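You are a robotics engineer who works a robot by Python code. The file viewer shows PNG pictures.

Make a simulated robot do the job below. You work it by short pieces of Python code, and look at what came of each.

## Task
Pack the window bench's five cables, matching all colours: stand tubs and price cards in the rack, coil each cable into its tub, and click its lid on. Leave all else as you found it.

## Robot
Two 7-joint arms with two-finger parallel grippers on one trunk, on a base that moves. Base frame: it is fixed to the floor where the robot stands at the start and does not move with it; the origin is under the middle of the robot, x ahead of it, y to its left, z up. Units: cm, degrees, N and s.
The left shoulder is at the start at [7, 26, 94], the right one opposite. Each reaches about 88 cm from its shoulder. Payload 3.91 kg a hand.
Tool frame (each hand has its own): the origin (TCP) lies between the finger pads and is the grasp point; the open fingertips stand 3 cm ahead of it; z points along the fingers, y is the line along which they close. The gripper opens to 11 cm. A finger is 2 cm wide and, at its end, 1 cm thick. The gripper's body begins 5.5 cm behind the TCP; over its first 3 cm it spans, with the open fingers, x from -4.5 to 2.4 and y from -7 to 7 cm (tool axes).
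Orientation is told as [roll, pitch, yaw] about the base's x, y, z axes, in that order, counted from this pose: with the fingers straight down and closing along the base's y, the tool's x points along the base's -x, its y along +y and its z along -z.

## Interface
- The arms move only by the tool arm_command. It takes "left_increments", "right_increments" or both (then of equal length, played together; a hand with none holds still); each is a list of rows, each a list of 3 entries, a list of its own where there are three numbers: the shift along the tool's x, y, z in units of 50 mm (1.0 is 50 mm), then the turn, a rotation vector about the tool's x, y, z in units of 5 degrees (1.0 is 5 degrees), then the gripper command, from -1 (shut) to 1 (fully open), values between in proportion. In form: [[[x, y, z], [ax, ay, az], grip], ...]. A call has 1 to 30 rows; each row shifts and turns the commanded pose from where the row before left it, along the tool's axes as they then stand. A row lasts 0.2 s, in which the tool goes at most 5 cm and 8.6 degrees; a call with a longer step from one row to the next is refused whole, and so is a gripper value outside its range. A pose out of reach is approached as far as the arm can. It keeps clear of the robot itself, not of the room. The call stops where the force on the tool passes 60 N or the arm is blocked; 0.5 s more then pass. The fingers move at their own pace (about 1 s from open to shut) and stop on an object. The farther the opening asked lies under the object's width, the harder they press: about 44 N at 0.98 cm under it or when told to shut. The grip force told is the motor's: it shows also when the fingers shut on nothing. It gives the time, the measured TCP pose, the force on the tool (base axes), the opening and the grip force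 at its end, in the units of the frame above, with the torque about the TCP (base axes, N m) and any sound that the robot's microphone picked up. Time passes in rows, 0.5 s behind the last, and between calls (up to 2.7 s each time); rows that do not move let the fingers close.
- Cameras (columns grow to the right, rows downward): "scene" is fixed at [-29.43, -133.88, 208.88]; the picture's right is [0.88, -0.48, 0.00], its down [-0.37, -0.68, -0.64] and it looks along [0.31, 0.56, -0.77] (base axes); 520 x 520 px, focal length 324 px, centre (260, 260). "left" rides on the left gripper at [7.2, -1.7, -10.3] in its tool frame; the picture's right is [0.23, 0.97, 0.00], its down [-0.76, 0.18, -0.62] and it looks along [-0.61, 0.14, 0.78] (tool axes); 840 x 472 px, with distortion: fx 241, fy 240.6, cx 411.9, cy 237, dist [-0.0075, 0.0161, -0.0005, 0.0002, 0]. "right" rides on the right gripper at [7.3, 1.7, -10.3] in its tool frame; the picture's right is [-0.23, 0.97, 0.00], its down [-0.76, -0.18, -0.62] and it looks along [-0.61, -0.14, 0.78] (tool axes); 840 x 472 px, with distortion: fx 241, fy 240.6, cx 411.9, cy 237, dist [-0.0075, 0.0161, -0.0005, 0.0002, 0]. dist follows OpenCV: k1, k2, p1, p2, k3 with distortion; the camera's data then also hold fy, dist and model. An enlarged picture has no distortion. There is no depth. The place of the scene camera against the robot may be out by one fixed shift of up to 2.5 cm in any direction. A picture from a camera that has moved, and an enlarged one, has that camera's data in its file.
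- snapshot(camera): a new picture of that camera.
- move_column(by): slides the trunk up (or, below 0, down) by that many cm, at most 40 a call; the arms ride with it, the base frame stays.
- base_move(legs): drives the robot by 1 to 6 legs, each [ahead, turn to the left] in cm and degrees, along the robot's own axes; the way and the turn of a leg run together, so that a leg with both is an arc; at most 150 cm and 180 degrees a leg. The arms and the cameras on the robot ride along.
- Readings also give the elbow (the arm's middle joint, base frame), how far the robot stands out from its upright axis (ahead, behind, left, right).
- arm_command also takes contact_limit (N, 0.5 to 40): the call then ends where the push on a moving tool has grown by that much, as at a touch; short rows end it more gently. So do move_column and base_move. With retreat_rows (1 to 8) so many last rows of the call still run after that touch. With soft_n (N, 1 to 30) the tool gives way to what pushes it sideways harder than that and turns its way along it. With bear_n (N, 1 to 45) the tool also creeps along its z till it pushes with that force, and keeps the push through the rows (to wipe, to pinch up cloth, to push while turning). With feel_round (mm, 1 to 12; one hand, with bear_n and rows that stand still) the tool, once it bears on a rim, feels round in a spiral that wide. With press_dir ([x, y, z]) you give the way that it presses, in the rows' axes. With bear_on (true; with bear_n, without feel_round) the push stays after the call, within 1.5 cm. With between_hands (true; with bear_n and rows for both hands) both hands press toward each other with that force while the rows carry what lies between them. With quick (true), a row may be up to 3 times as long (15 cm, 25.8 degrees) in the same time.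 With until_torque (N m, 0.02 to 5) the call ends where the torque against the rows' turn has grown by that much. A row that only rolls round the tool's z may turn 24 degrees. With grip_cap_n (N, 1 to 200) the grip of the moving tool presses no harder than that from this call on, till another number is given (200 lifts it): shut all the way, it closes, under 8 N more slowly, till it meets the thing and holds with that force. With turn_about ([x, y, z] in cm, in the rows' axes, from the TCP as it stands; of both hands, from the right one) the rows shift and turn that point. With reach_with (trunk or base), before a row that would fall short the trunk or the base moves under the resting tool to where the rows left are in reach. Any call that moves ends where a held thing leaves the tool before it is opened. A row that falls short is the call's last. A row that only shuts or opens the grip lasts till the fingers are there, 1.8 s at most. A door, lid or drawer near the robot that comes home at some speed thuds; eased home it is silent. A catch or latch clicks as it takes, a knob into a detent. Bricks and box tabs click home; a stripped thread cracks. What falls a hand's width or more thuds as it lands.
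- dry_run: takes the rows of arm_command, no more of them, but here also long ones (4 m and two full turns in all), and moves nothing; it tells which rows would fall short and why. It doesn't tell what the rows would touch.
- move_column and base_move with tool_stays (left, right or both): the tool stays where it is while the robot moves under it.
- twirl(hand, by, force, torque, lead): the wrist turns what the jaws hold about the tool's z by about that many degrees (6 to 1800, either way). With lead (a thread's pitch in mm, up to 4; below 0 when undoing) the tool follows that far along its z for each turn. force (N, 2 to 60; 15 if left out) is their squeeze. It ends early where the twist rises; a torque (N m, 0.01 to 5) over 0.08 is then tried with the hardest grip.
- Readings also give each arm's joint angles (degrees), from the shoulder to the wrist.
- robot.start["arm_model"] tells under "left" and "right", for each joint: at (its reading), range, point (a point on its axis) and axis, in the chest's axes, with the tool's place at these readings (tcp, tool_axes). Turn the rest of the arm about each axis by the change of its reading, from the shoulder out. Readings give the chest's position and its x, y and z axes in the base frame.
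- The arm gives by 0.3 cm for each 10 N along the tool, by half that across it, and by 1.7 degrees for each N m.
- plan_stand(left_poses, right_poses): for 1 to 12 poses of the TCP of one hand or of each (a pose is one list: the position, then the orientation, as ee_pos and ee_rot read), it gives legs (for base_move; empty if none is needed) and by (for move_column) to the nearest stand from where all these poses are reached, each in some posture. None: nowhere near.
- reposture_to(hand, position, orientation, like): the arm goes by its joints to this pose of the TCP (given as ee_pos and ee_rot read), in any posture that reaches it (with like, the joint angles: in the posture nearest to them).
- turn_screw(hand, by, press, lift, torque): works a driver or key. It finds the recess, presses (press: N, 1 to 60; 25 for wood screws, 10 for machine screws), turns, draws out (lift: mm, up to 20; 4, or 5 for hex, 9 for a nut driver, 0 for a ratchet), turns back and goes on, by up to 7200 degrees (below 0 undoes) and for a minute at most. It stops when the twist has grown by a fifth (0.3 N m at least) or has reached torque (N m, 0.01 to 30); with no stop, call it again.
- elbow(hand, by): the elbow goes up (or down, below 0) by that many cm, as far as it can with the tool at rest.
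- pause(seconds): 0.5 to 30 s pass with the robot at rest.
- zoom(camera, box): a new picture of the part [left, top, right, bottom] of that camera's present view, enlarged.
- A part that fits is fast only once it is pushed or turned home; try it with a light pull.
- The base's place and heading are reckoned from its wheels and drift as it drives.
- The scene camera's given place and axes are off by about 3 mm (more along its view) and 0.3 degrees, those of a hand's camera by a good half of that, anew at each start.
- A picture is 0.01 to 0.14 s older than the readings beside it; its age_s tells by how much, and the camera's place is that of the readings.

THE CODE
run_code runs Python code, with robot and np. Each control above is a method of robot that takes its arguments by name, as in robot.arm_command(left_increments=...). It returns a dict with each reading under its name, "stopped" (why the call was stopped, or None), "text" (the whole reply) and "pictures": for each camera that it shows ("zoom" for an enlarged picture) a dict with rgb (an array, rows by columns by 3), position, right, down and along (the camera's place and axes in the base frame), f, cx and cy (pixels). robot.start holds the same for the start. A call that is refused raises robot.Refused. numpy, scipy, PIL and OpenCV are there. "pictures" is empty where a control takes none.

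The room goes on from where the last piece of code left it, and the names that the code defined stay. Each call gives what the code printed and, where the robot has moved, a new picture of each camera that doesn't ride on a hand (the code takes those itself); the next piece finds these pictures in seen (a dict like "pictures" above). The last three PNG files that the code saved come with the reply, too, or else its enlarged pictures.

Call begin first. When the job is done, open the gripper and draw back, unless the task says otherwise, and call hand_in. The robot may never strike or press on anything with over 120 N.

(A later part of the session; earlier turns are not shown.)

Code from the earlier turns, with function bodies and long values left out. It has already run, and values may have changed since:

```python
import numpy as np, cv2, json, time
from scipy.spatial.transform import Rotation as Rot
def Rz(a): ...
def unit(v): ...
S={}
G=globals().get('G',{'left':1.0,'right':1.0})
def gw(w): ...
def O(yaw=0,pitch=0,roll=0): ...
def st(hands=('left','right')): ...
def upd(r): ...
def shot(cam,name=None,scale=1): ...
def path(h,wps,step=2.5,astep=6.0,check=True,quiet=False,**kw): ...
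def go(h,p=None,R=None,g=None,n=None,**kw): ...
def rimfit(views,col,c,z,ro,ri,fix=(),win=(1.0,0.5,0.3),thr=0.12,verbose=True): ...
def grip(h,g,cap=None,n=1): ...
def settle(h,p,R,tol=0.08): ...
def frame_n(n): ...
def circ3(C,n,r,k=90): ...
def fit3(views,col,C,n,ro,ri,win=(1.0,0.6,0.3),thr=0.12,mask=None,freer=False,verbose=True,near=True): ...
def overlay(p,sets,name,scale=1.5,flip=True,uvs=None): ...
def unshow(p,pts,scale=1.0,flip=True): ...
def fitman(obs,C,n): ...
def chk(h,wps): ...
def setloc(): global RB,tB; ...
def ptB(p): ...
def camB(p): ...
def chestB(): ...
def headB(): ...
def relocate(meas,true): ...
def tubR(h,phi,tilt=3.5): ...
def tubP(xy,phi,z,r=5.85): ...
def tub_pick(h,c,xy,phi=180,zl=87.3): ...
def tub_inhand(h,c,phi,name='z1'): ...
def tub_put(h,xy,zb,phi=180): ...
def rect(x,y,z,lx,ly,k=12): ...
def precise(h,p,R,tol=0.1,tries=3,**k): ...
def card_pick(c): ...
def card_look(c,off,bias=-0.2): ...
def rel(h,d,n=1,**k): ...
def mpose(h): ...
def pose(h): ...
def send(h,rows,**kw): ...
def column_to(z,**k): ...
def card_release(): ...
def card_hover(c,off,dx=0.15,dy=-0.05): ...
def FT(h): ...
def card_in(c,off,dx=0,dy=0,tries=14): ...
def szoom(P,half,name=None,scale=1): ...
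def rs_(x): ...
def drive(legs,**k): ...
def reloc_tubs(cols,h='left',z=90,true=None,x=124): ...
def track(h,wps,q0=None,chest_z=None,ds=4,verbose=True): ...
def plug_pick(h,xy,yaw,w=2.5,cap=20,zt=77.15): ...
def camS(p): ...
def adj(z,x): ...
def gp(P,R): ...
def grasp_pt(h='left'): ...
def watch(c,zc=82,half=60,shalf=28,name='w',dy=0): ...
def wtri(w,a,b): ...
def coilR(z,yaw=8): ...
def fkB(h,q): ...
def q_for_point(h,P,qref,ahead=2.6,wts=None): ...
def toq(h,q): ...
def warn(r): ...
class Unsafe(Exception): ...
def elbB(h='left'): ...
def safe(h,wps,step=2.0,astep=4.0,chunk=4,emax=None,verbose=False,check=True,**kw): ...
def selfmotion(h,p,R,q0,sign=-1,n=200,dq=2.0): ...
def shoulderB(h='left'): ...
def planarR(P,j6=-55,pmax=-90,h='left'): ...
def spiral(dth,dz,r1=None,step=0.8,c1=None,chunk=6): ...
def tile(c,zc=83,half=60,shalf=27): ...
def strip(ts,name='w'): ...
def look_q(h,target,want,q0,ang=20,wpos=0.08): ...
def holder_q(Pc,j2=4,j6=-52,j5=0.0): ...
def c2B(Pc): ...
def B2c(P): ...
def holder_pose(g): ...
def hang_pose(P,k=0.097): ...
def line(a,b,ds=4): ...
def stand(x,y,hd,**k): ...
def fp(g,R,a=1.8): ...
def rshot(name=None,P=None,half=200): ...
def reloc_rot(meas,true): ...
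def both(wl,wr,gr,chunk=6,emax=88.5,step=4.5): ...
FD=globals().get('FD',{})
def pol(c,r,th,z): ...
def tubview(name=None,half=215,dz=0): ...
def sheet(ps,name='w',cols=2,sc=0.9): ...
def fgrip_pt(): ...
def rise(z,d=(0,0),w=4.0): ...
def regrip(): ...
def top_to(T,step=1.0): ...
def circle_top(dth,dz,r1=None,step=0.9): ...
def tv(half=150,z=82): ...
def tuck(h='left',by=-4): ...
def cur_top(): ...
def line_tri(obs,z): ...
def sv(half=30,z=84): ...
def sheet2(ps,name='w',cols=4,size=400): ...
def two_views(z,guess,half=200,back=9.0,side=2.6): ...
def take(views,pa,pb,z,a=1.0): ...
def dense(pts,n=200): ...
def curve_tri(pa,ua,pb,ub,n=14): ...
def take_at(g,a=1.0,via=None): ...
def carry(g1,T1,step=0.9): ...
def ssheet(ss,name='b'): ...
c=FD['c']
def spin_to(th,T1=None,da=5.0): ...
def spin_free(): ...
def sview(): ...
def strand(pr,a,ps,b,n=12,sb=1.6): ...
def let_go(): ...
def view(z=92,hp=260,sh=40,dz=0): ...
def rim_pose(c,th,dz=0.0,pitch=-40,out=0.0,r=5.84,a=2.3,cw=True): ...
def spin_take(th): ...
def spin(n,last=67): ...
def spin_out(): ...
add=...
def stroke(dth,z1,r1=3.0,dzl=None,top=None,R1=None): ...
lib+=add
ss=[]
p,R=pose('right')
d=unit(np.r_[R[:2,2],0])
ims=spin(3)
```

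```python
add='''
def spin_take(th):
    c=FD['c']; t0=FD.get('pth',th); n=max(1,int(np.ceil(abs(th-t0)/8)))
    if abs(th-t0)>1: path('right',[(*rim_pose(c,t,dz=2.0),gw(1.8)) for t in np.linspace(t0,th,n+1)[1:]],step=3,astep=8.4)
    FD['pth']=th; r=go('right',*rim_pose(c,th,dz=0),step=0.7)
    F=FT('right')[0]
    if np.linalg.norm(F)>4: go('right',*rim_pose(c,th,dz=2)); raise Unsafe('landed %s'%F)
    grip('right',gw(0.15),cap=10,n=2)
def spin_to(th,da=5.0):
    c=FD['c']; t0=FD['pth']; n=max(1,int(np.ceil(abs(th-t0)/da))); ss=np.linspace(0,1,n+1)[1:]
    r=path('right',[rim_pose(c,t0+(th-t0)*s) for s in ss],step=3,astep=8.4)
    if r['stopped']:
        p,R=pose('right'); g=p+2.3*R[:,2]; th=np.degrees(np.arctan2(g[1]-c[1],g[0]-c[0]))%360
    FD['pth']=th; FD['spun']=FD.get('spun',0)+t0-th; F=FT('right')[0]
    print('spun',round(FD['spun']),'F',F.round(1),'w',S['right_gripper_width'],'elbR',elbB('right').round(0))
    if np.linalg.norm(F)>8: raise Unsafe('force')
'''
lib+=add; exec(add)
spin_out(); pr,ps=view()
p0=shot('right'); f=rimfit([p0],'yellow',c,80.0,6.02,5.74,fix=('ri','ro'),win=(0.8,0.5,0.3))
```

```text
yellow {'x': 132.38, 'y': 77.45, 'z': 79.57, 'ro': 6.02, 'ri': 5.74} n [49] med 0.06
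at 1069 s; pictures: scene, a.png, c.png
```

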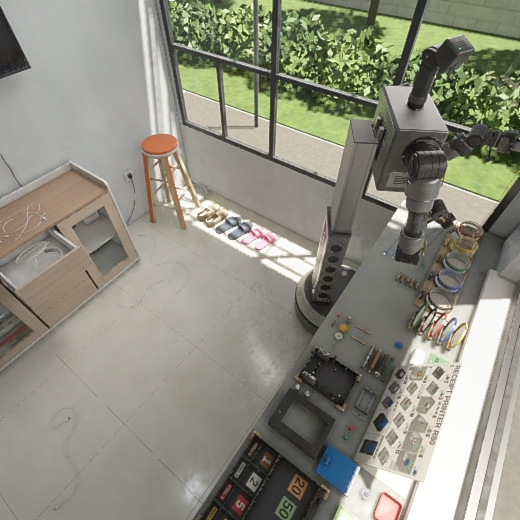

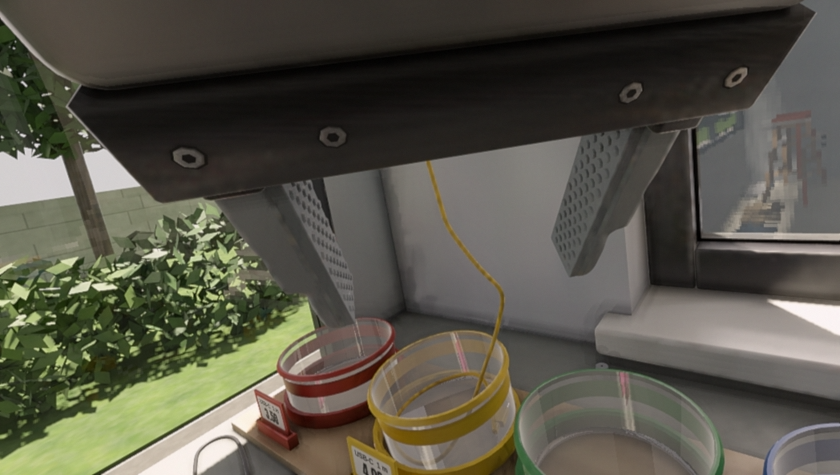

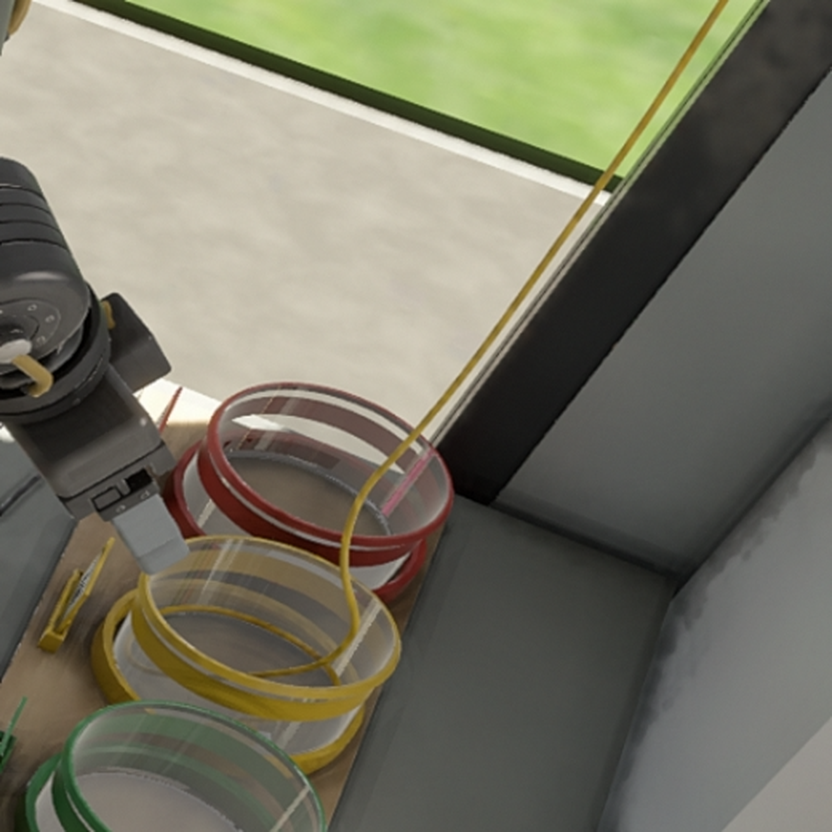

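```python
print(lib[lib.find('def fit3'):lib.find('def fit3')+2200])
zs=szoom([132,76.6,78],16,'b',1.6)
zr=rshot('a',[132,76.6,78],80)
print(fit3([zr,zs],'yellow',[132.1,77,80.5],[-0.03,0.08,1],6.02,5.74))
```

```text
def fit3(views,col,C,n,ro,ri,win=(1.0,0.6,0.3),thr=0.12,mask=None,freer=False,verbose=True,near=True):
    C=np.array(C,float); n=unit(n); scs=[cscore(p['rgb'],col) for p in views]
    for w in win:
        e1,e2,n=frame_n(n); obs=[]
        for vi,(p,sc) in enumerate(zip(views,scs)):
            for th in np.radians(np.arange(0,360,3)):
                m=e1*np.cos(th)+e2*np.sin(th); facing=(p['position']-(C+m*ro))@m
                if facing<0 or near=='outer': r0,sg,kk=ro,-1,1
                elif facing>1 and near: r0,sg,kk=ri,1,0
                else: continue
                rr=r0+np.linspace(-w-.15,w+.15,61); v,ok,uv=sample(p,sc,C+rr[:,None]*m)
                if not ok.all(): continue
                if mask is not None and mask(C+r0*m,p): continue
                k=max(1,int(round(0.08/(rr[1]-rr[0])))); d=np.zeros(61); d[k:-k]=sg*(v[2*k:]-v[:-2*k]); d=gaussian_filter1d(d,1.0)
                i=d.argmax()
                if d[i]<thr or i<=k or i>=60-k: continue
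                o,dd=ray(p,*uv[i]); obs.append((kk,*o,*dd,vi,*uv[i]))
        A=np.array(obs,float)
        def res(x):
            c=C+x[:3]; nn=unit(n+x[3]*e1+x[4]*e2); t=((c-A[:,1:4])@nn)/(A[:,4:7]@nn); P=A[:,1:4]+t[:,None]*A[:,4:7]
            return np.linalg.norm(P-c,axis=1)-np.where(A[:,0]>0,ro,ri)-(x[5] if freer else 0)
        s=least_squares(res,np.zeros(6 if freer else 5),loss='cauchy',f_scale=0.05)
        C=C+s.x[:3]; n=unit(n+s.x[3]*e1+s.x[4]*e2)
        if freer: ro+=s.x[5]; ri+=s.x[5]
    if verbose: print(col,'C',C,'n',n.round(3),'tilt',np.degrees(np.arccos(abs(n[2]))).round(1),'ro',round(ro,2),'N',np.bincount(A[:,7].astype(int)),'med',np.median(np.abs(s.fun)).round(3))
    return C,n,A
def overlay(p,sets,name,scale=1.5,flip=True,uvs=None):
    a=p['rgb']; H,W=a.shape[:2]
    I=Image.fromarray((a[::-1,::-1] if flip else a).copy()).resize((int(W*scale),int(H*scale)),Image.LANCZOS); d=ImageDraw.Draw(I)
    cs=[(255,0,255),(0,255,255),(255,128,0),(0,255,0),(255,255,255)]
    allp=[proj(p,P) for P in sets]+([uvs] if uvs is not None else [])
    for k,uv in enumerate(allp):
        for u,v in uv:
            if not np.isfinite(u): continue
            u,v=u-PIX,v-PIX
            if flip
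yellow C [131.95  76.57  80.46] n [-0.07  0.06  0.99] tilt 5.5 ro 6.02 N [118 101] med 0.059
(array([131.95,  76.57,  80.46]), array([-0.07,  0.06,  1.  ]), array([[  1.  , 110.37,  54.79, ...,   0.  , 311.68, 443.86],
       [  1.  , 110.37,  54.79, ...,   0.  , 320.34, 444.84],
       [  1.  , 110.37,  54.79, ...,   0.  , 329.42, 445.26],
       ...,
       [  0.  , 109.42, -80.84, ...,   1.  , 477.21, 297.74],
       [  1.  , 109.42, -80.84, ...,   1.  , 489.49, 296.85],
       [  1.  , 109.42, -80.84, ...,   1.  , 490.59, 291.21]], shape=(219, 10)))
at 1069 s; pictures: b.png, a.png
```

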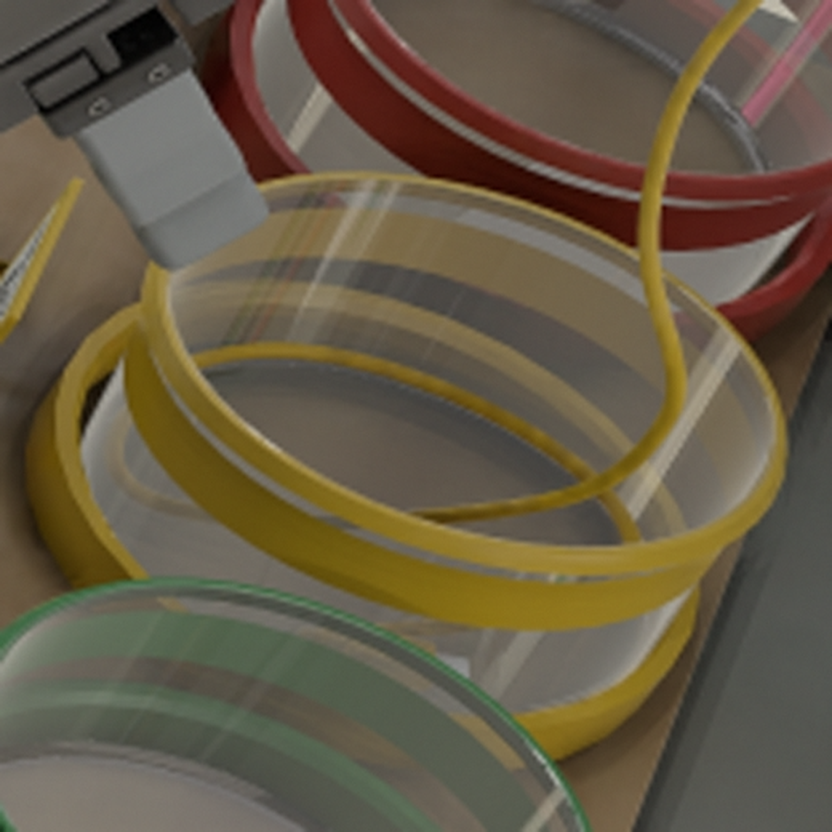

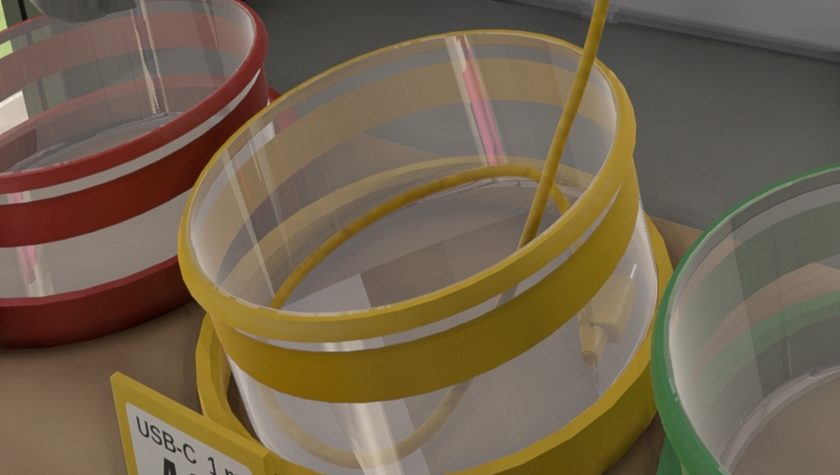

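```python
add='''
def rim_pose(c,th,dz=0.0,pitch=-40,out=-5.0,r=5.84,a=2.1,cw=True):
    R=O(th-90 if cw else th-270,pitch); t=np.array([-np.sin(np.radians(th)),np.cos(np.radians(th)),0])
    R=Rot.from_rotvec(t*np.radians(out)).as_matrix()@R
    return pol(c,r,th,79.9+dz)-a*R[:,2],R
'''
lib+=add; exec(add)
print(rim_pose(c,180)[1][:,2])
safe('right',[(*rim_pose(c,170,dz=6,r=12),gw(1.8)),(*rim_pose(c,155,dz=2.2,r=5.95),gw(1.8))],step=2.5,astep=6,chunk=5)
go('right',*rim_pose(c,155,dz=0,r=5.95),step=0.5,contact_limit=4); ims=[sview()]
grip('right',gw(0.15),cap=10,n=2); ims.append(sview()); print(FT('right'),S['right_gripper_width'])
go('right',*rim_pose(c,155,dz=0,r=6.15),step=0.1); ims.append(sview()); print(FT('right'),S['right_gripper_width'])
sheet(ims)
```

```text
[-0.07  0.64 -0.76]
(array([0.4 , 0.14, 0.3 ]), array([0.03, 0.02, 0.01])) 0.75
(array([ 2.24, -1.11,  0.  ]), array([-0.04, -0.14, -0.03])) 0.75
at 1078 s; pictures: scene, w.png
```

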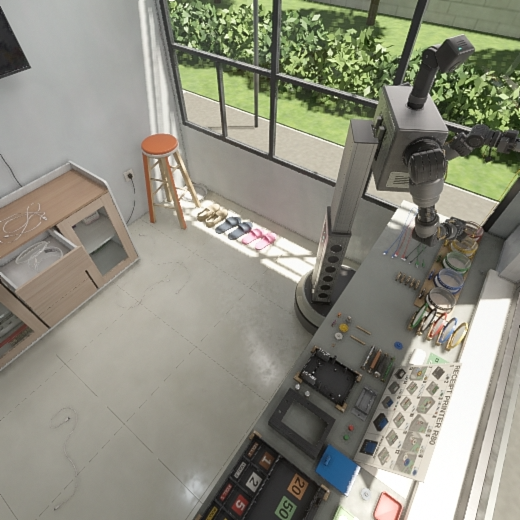

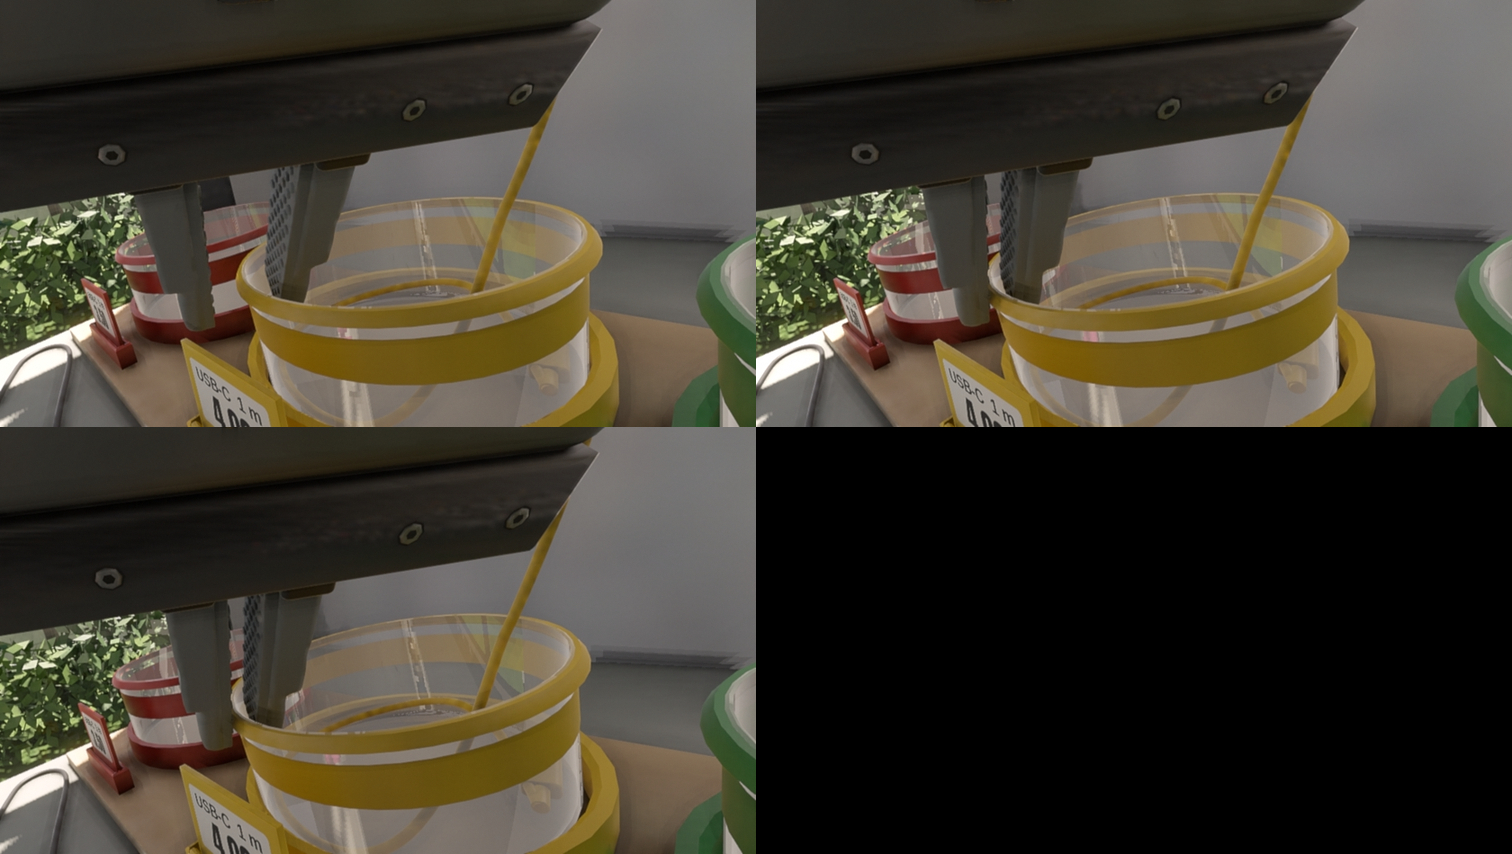

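```python
go('right',*rim_pose(c,155,dz=0,r=5.82),step=0.15); print(FT('right')); FD['pth']=155
spin_free(); spin_out(); pr,ps=view()
zs=szoom([132,76.6,78],16); zr=rshot(None,[132,76.6,78],80)
_=fit3([zr,zs],'yellow',[132.1,76.6,80.1],[0,0,1],6.02,5.74)
```

```text
(array([-0.45, -0.  , -0.4 ]), array([-0.03, -0.03, -0.01]))
yellow C [131.83  76.32  80.08] n [ 0.01 -0.01  1.  ] tilt 0.7 ro 6.02 N [118 108] med 0.047
at 1086 s; pictures: scene, a.png, c.png
```

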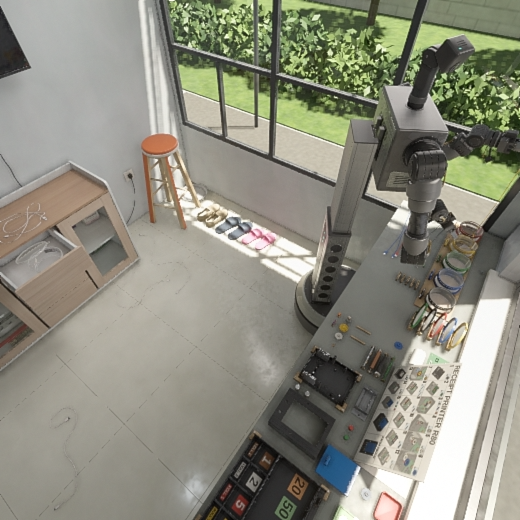

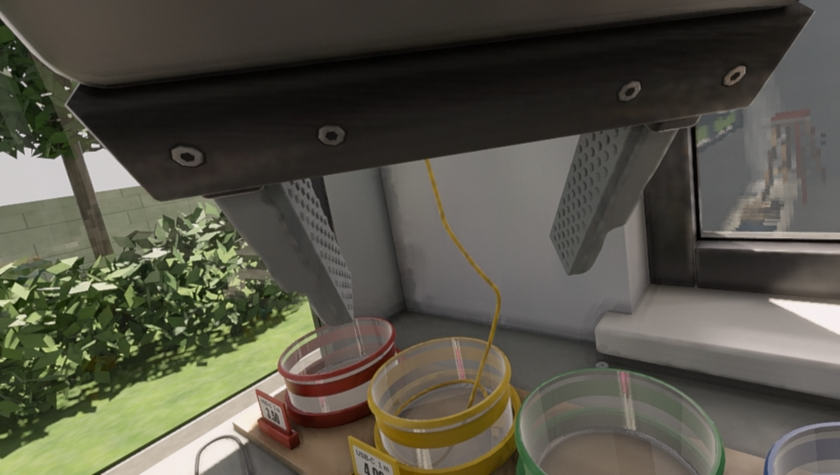

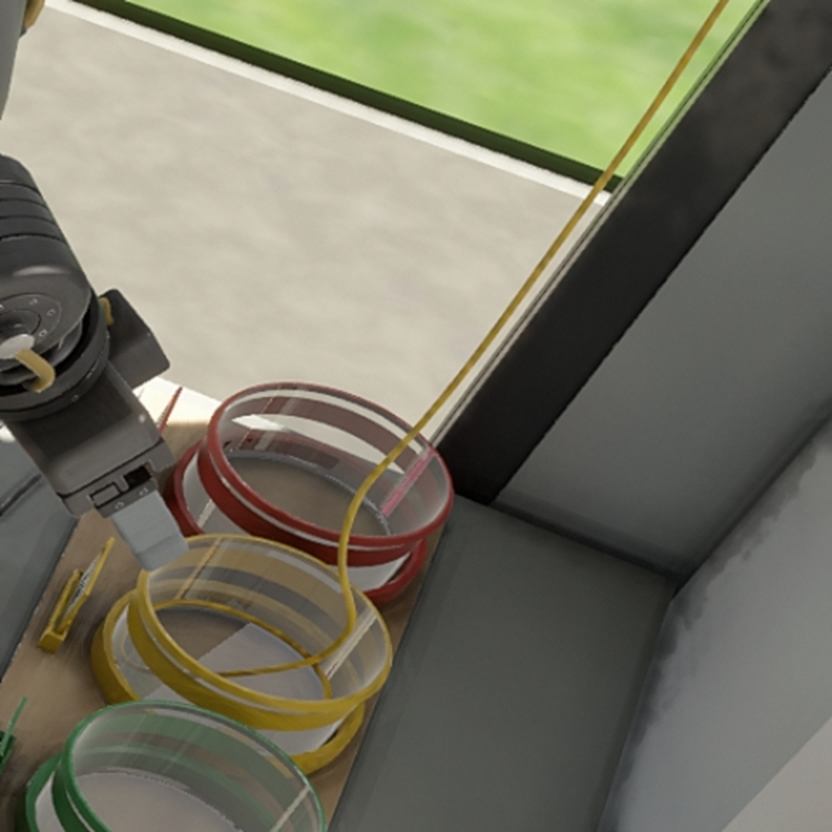

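```python
cv=strand(pr,[(470,405),(480,372),(491,340),(498,310),(495,288),(475,265),(452,235),(440,200),(428,160)],ps,[(225,675),(270,669),(315,660),(345,638),(350,610),(343,570),(348,520),(365,485),(410,437),(470,365),(540,270),(620,160),(725,3)],n=14)
```

```text
[[131.6  73.3  78.1   0.1   0.    3.3 261.6]
 [132.6  73.2  79.2   0.    1.5   3.4 279.3]
 [133.8  73.2  80.3   0.1   3.1   3.8 296.2]
 [134.4  72.6  81.9   0.    4.9   4.6 300.5]
 [134.6  71.9  83.7   0.    6.9   5.4 298. ]
 [134.3  71.   85.8   0.1   9.1   6.  291.3]
 [133.3  70.5  87.9   0.1  11.5   6.2 280.9]
 [132.2  70.7  89.5   0.1  13.5   5.9 271.2]
 [131.6  71.4  90.8   0.1  15.1   5.2 264.8]
 [131.4  72.1  92.1   0.1  16.5   4.6 261.5]
 [131.5  72.6  93.5   0.   18.    4.1 261.5]
 [131.8  73.1  94.9   0.   19.5   3.5 265.4]
 [132.1  73.6  96.3   0.   21.1   3.  269.8]
 [132.2  74.   97.8   0.   22.6   2.6 273.6]]
at 1086 s; pictures: none, as the robot has not moved
```

```python
top_to([136.5,82,140])
ims=spin(3); sheet(ims); ps=szoom([132,76.6,88],30,'b',1.6)
```

```text
spun 402 F [ 0.7 -0.1 -0.2] w 0.65 elbR [113.  40. 108.]
spun 469 F [-0.8 -0.4  1.1] w 0.65 elbR [114.  40. 108.]
spun 536 F [ 0.4  0.3 -0.1] w 0.62 elbR [113.  40. 108.]
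at 1125 s; pictures: scene, w.png, b.png
```

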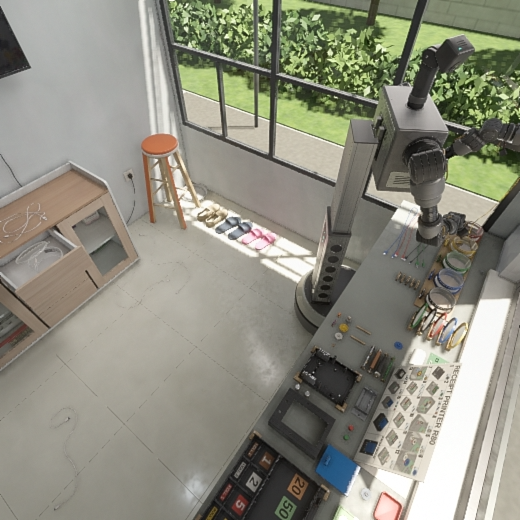

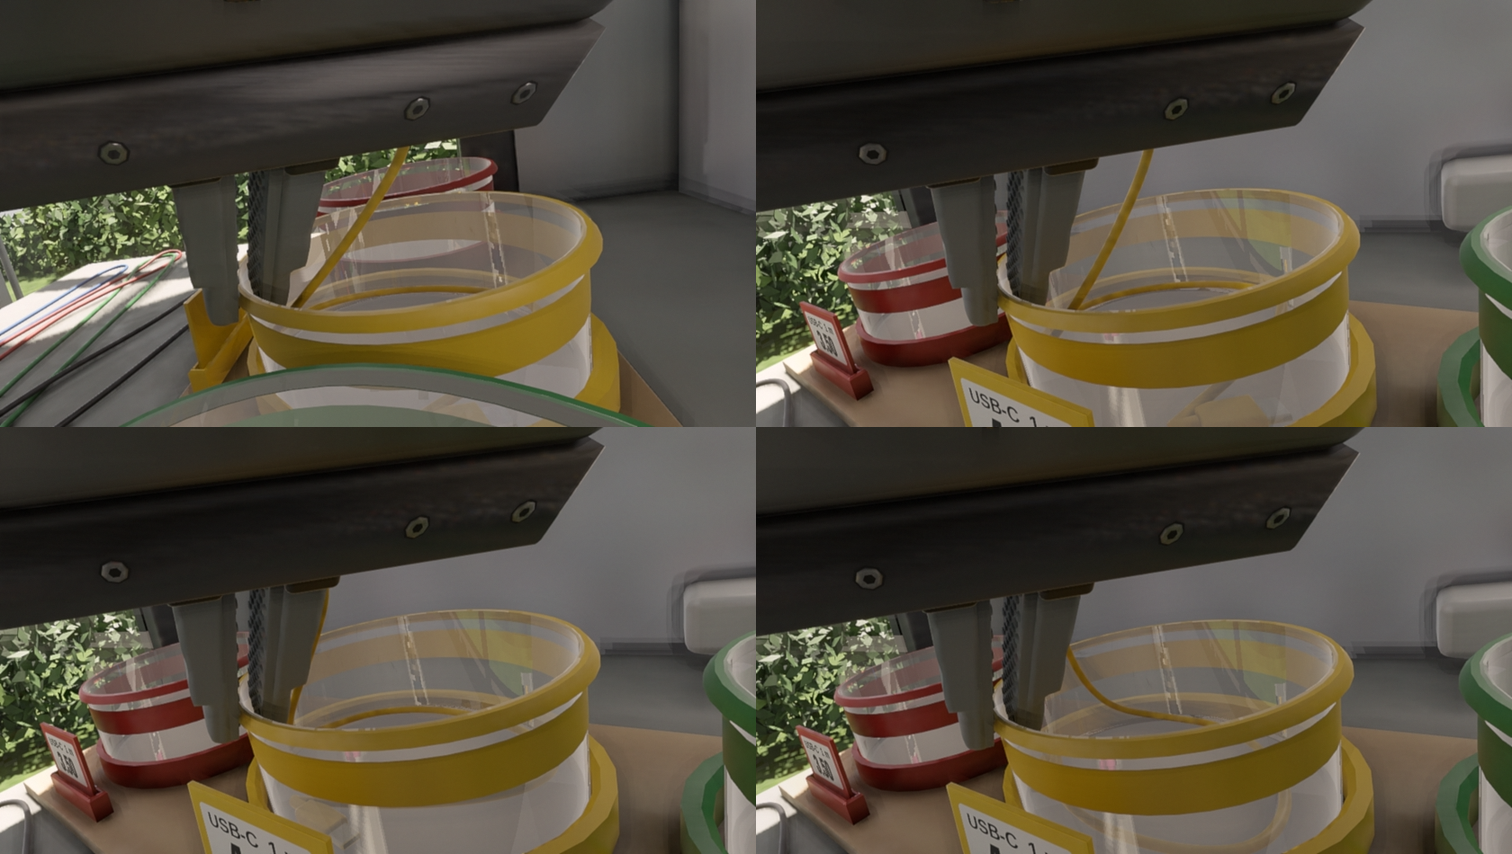

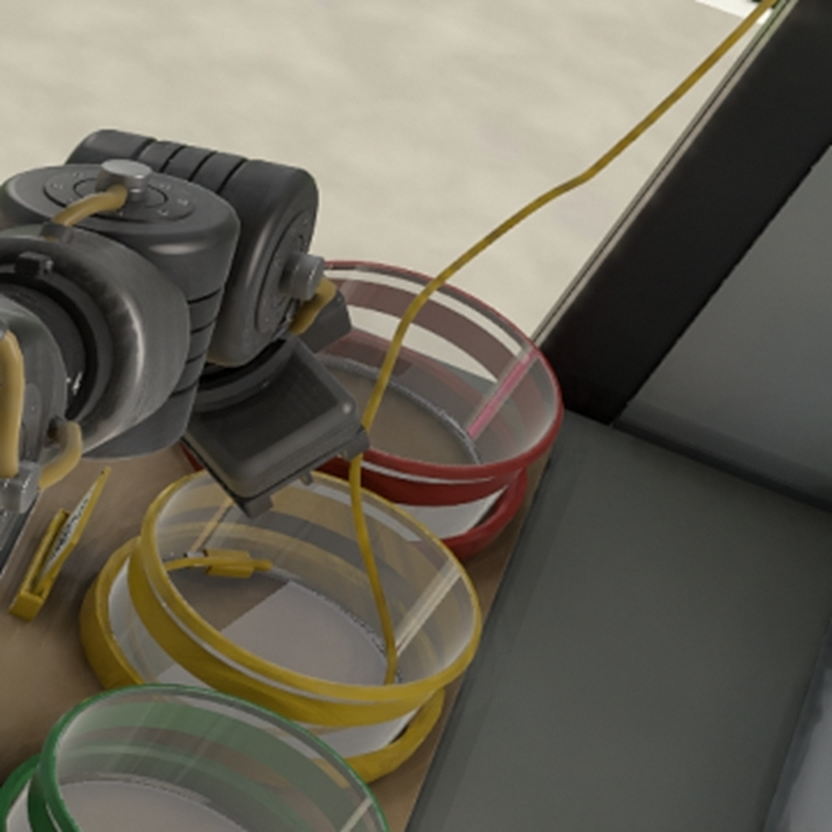

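```python
spin_out(); top_to([132,77,138.5]); pr,ps=view()
```

```text
at 1132 s; pictures: scene, a.png, c.png
```

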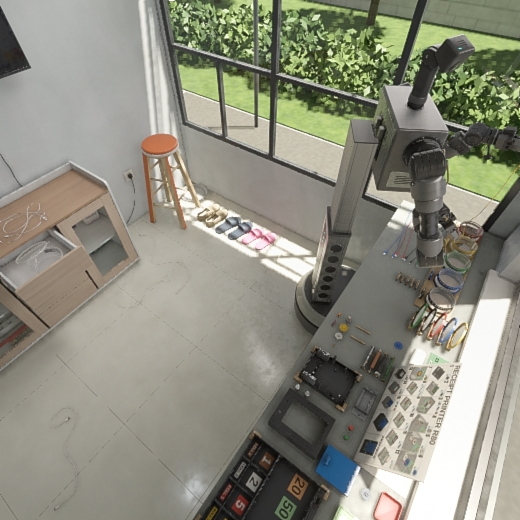

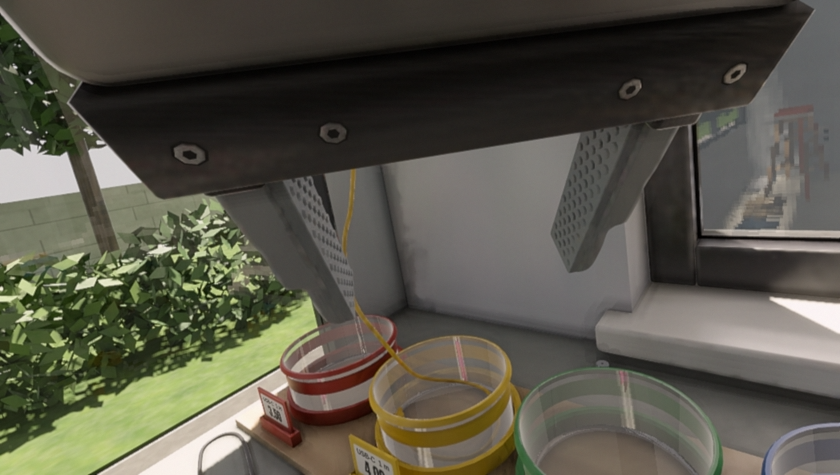

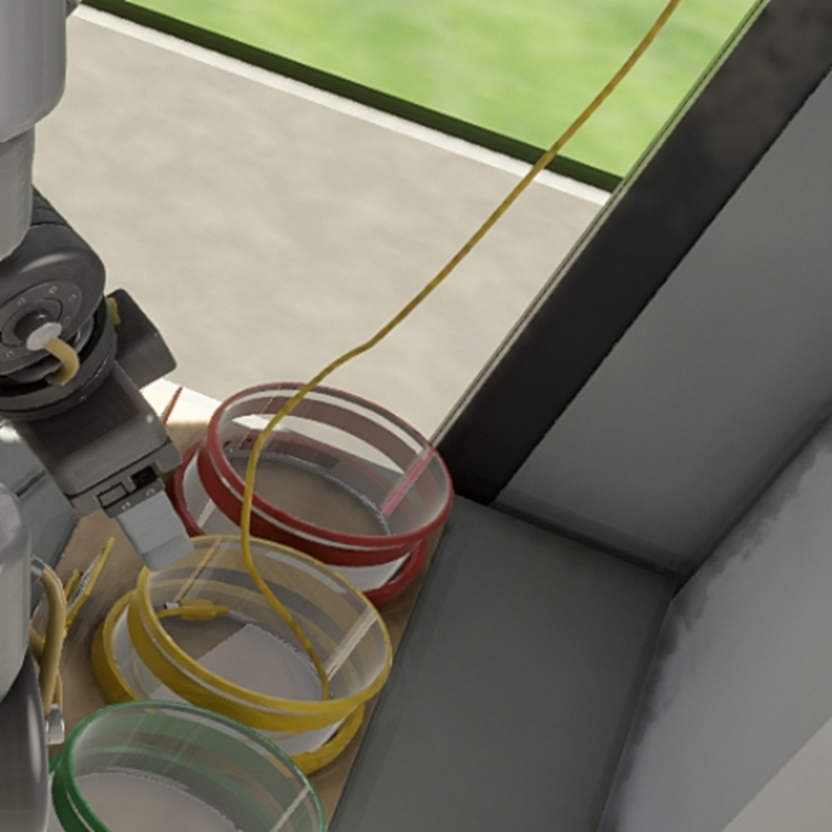

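```python
cv=strand(pr,[(480,387),(450,381),(418,376),(395,355),(375,330),(357,305),(346,275),(344,245),(350,210),(354,172)],ps,[(326,690),(315,660),(285,615),(252,572),(246,530),(252,470),(275,420),(320,377),(368,346),(420,297),(480,235),(545,160),(620,75),(675,3)],n=14); st('right')
```

```text
[[135.8  75.5  76.3   1.2   0.    3.9 343.2]
 [136.1  78.3  75.8   0.1   2.9   4.4  23.4]
 [134.5  79.8  76.7   0.    5.2   4.   52.7]
 [131.1  78.7  79.8   0.   10.    2.3 115. ]
 [129.3  78.2  82.5   0.   13.2   3.2 150.4]
 [128.4  78.3  84.5   0.1  15.5   4.1 155.7]
 [127.7  78.6  86.3   0.1  17.4   4.8 155. ]
 [127.4  79.3  87.9   0.1  19.2   5.4 150. ]
 [127.6  80.1  89.4   0.   20.9   5.7 142.3]
 [128.1  80.7  91.    0.   22.7   5.8 133.9]
 [128.8  81.1  92.7   0.   24.5   5.5 126.3]
 [129.2  80.5  94.4   0.   26.4   4.9 125.7]
 [129.3  79.6  96.1   0.   28.4   4.1 132.3]
 [129.5  79.   97.8   0.   30.2   3.6 137. ]]
right B [120.12  62.58  96.06] rpy [  0.1 -41.9  46.2] F [-0.4  0.1  0.2] T [ 0.04 -0.01  0.01] w 8.01 gf 0.1 q [ 19  20 -86 115  69 -70   2] elb [117.  28. 108.]
t 1132.4 chest [ 82.13  48.03 142.47] stopped None {}
at 1132 s; pictures: none, as the robot has not moved
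```

```python
tuck('right',-3)
FD['R']=O(35,-55)
ok,p=take_at([129.7,78.3,100.5]); ims=[p]; ss=[]
if ok:
    stroke(65,98.0,3.7,R1=O(42,-55)); ss.append(szoom([132,76.6,84],28))
    stroke(65,92.0,3.7,R1=O(58,-55)); ims.append(tubview(half=260,dz=3)); ss.append(szoom([132,76.6,84],28))
    stroke(45,87.0,3.5,R1=O(70,-52)); ims.append(tubview(half=260,dz=1)); ss.append(szoom([132,76.6,84],28))
sheet(ims); ssheet(ss)
```

```text
tuck right [116.8  27.  108.2] -> [108.8  26.1 105.2] [  6  14 -67 115  62 -65 -11]
w 0.23
stroke to th 210 z 98.0 top [130.4  75.6 136. ] elbL [ 91.  79. 108.] F [-0.7  0.4  1. ]
stroke to th 276 z 92.0 top [132.3  74.6 130. ] elbL [ 90.  79. 108.] F [ 0.1 -0.3  2. ]
stroke to th 321 z 87.0 top [133.6  75.3 125. ] elbL [ 88.  78. 107.] F [ 0.5 -0.5  3.1]
at 1152 s; pictures: scene, w.png, b.png
```

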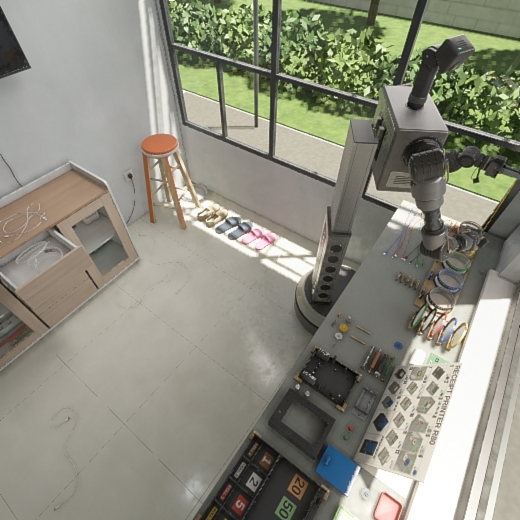

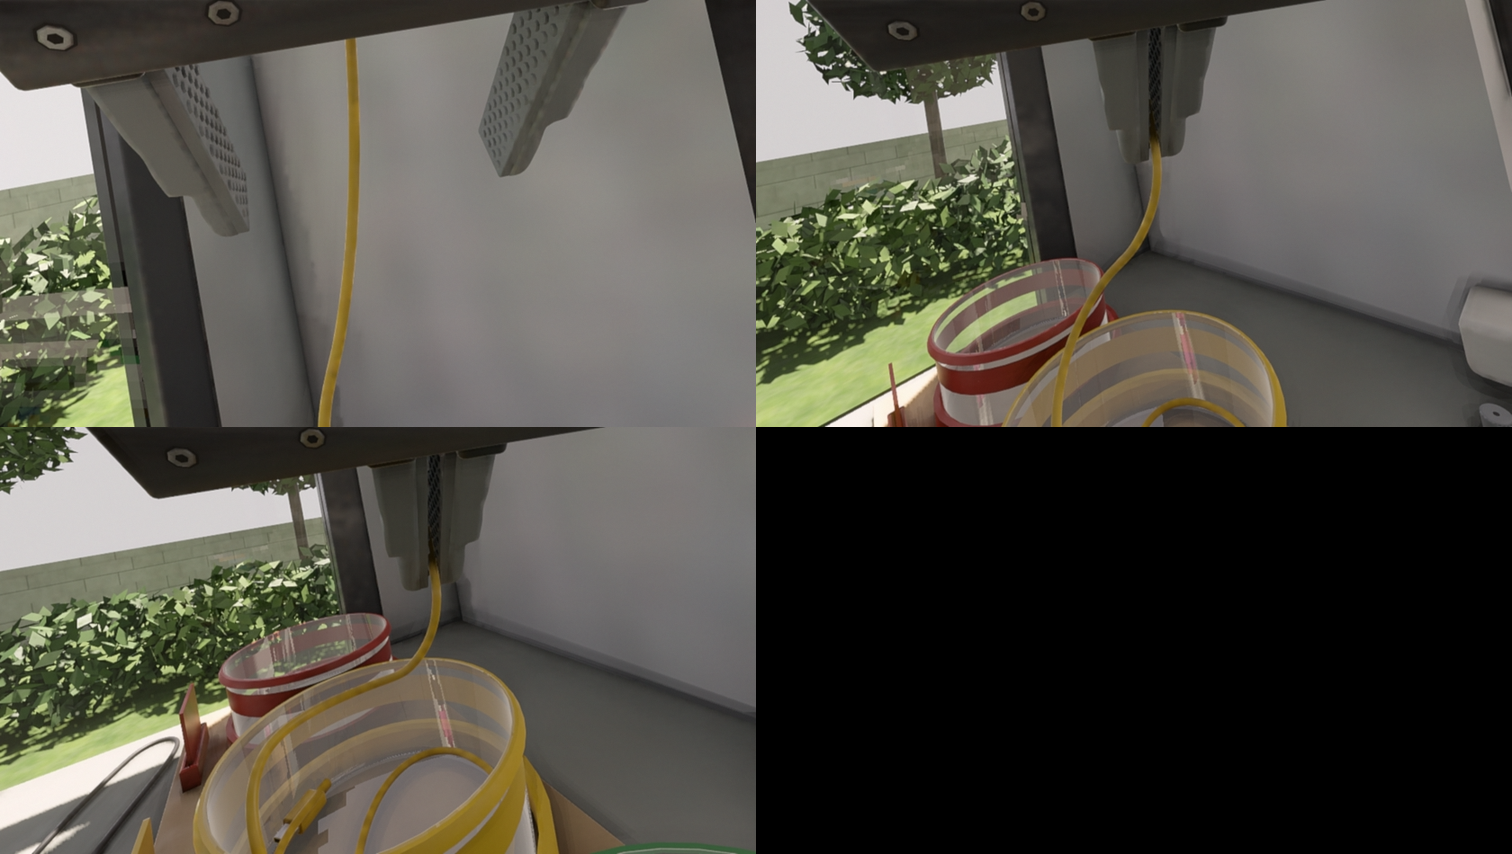

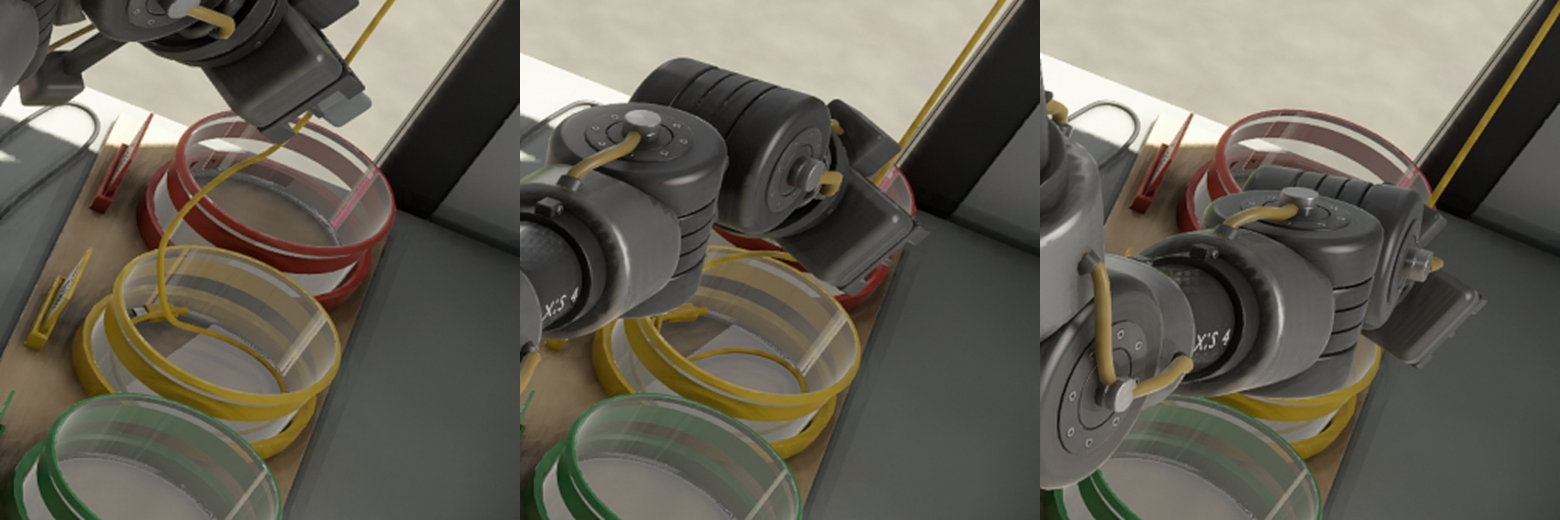

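```python
def Rr(yaw,pitch,ccw=0): return O(yaw,pitch)@Rz(-ccw)
lib+='''
def Rr(yaw,pitch,ccw=0): return O(yaw,pitch)@Rz(-ccw)
'''
ims=[];ss=[]
stroke(10,87.0,3.0,dzl=2.5,R1=Rr(85,-42)); ims.append(tubview(half=260,dz=1)); ss.append(szoom([132,76.6,82],24))
stroke(20,85.0,2.8,dzl=3,R1=Rr(95,-35,35)); ims.append(tubview(half=260,dz=1)); ss.append(szoom([132,76.6,82],24))
sheet(ims); ssheet(ss); st()
```

```text
stroke to th 331 z 87.0 top [133.8  75.6 122.5] elbL [ 86.  78. 106.] F [0.2 0.2 0.3]
stroke to th 351 z 85.0 top [134.1  76.3 119.5] elbL [ 85.  77. 106.] F [ 0.6  0.  -0.1]
left B [131.44  76.39 119.49] rpy [-37.1 -89.9  35. ] F [ 0.9 -0.6 -0.3] T [-0.02  0.01 -0.03] w 1.4 gf 17.2 q [ 11  -1 -27 112  -6 -31   7] elb [ 84.  78. 106.]
right B [134.98  75.59  85.81] rpy [-21.8 -28.  135.5] F [ 0.6  0.  -0.1] T [-0.01  0.03  0.06] w 0.27 gf 14.9 q [ 45   8 -63  45 -41 -13  -4] elb [126.  42. 117.]
t 1159.9 chest [ 81.98  48.1  142.55] stopped None {}
at 1160 s; pictures: scene, w.png, b.png
```

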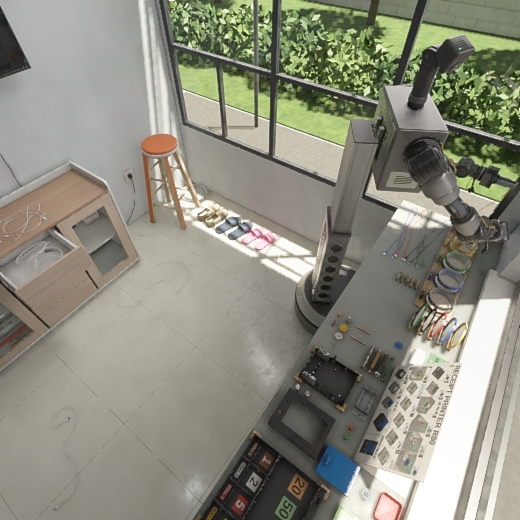

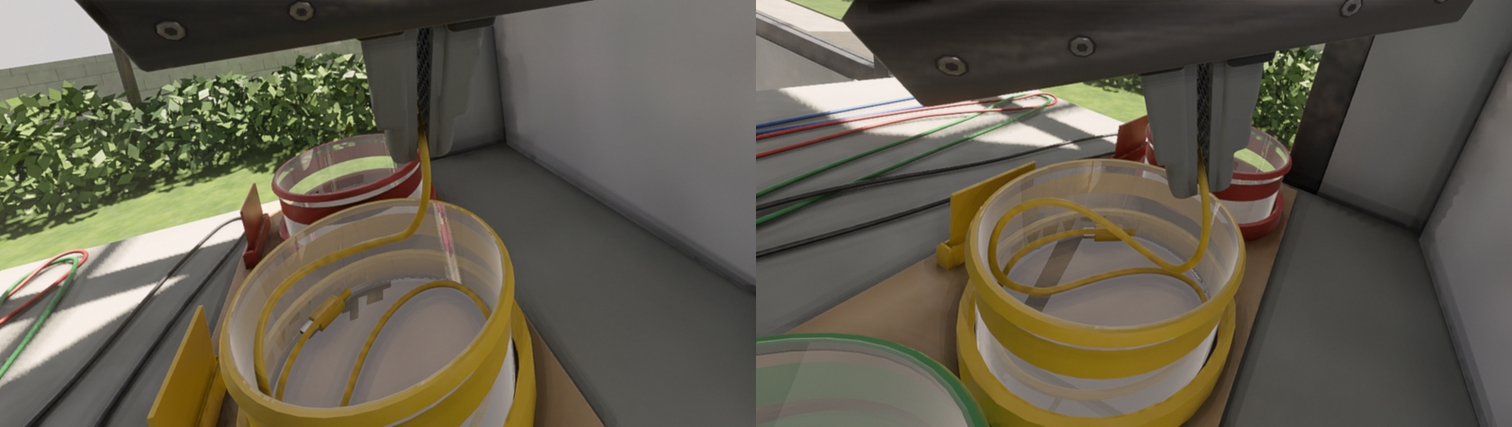

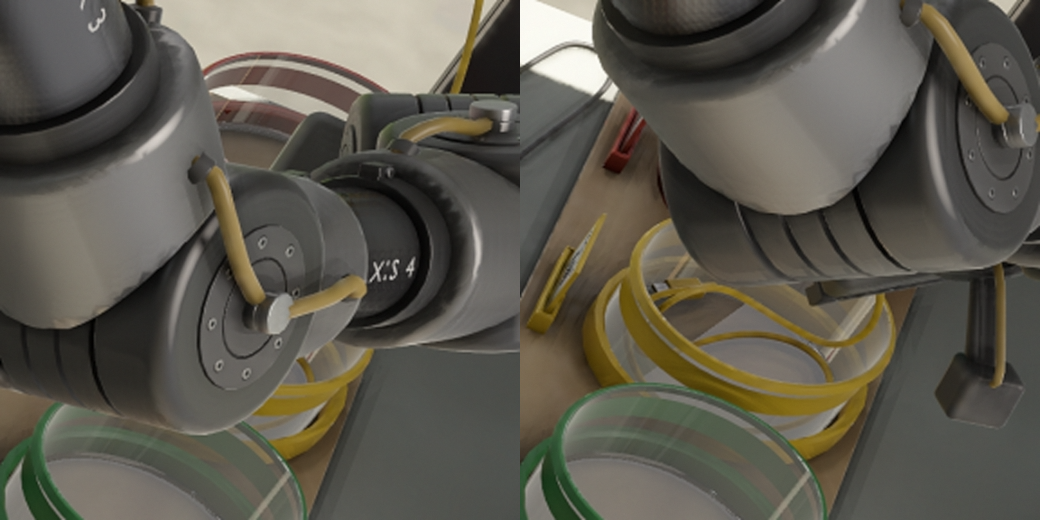

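```python
ims=[];ss=[]
stroke(-70,92.0,2.5,R1=Rr(85,-38,50)); ims.append(tubview(half=280,dz=3)); ss.append(szoom([132,76.6,84],28))
stroke(-90,99.0,2.5,R1=Rr(80,-40,65)); ims.append(tubview(half=300,dz=6)); ss.append(szoom([132,76.6,84],28))
sheet(ims); ssheet(ss); st()
```

```text
stroke to th 281 z 92.0 top [132.5  74.6 126.5] elbL [ 87.  78. 107.] F [-0.5  0.1 -0.4]
stroke to th 192 z 99.0 top [130.1  76.2 133.5] elbL [ 89.  79. 107.] F [-0.4  0.2 -0.1]
left B [127.12  76.31 133.32] rpy [-179.2  -85.2  177.6] F [ 0.1  0.  -1.3] T [ 0.06 -0.02 -0.02] w 1.4 gf 16.7 q [ 19  -2 -26 130 -10 -52  16] elb [ 89.  80. 107.]
right B [129.5   75.45  99.74] rpy [-37.2 -15.7 150.3] F [-0.4  0.2 -0.1] T [ 0.   -0.01  0.01] w 0.27 gf 14.9 q [ 45  19 -65  92 -44 -41   5] elb [129.  35. 117.]
t 1165.9 chest [ 81.96  48.1  142.51] stopped None {}
at 1166 s; pictures: scene, w.png, b.png
```

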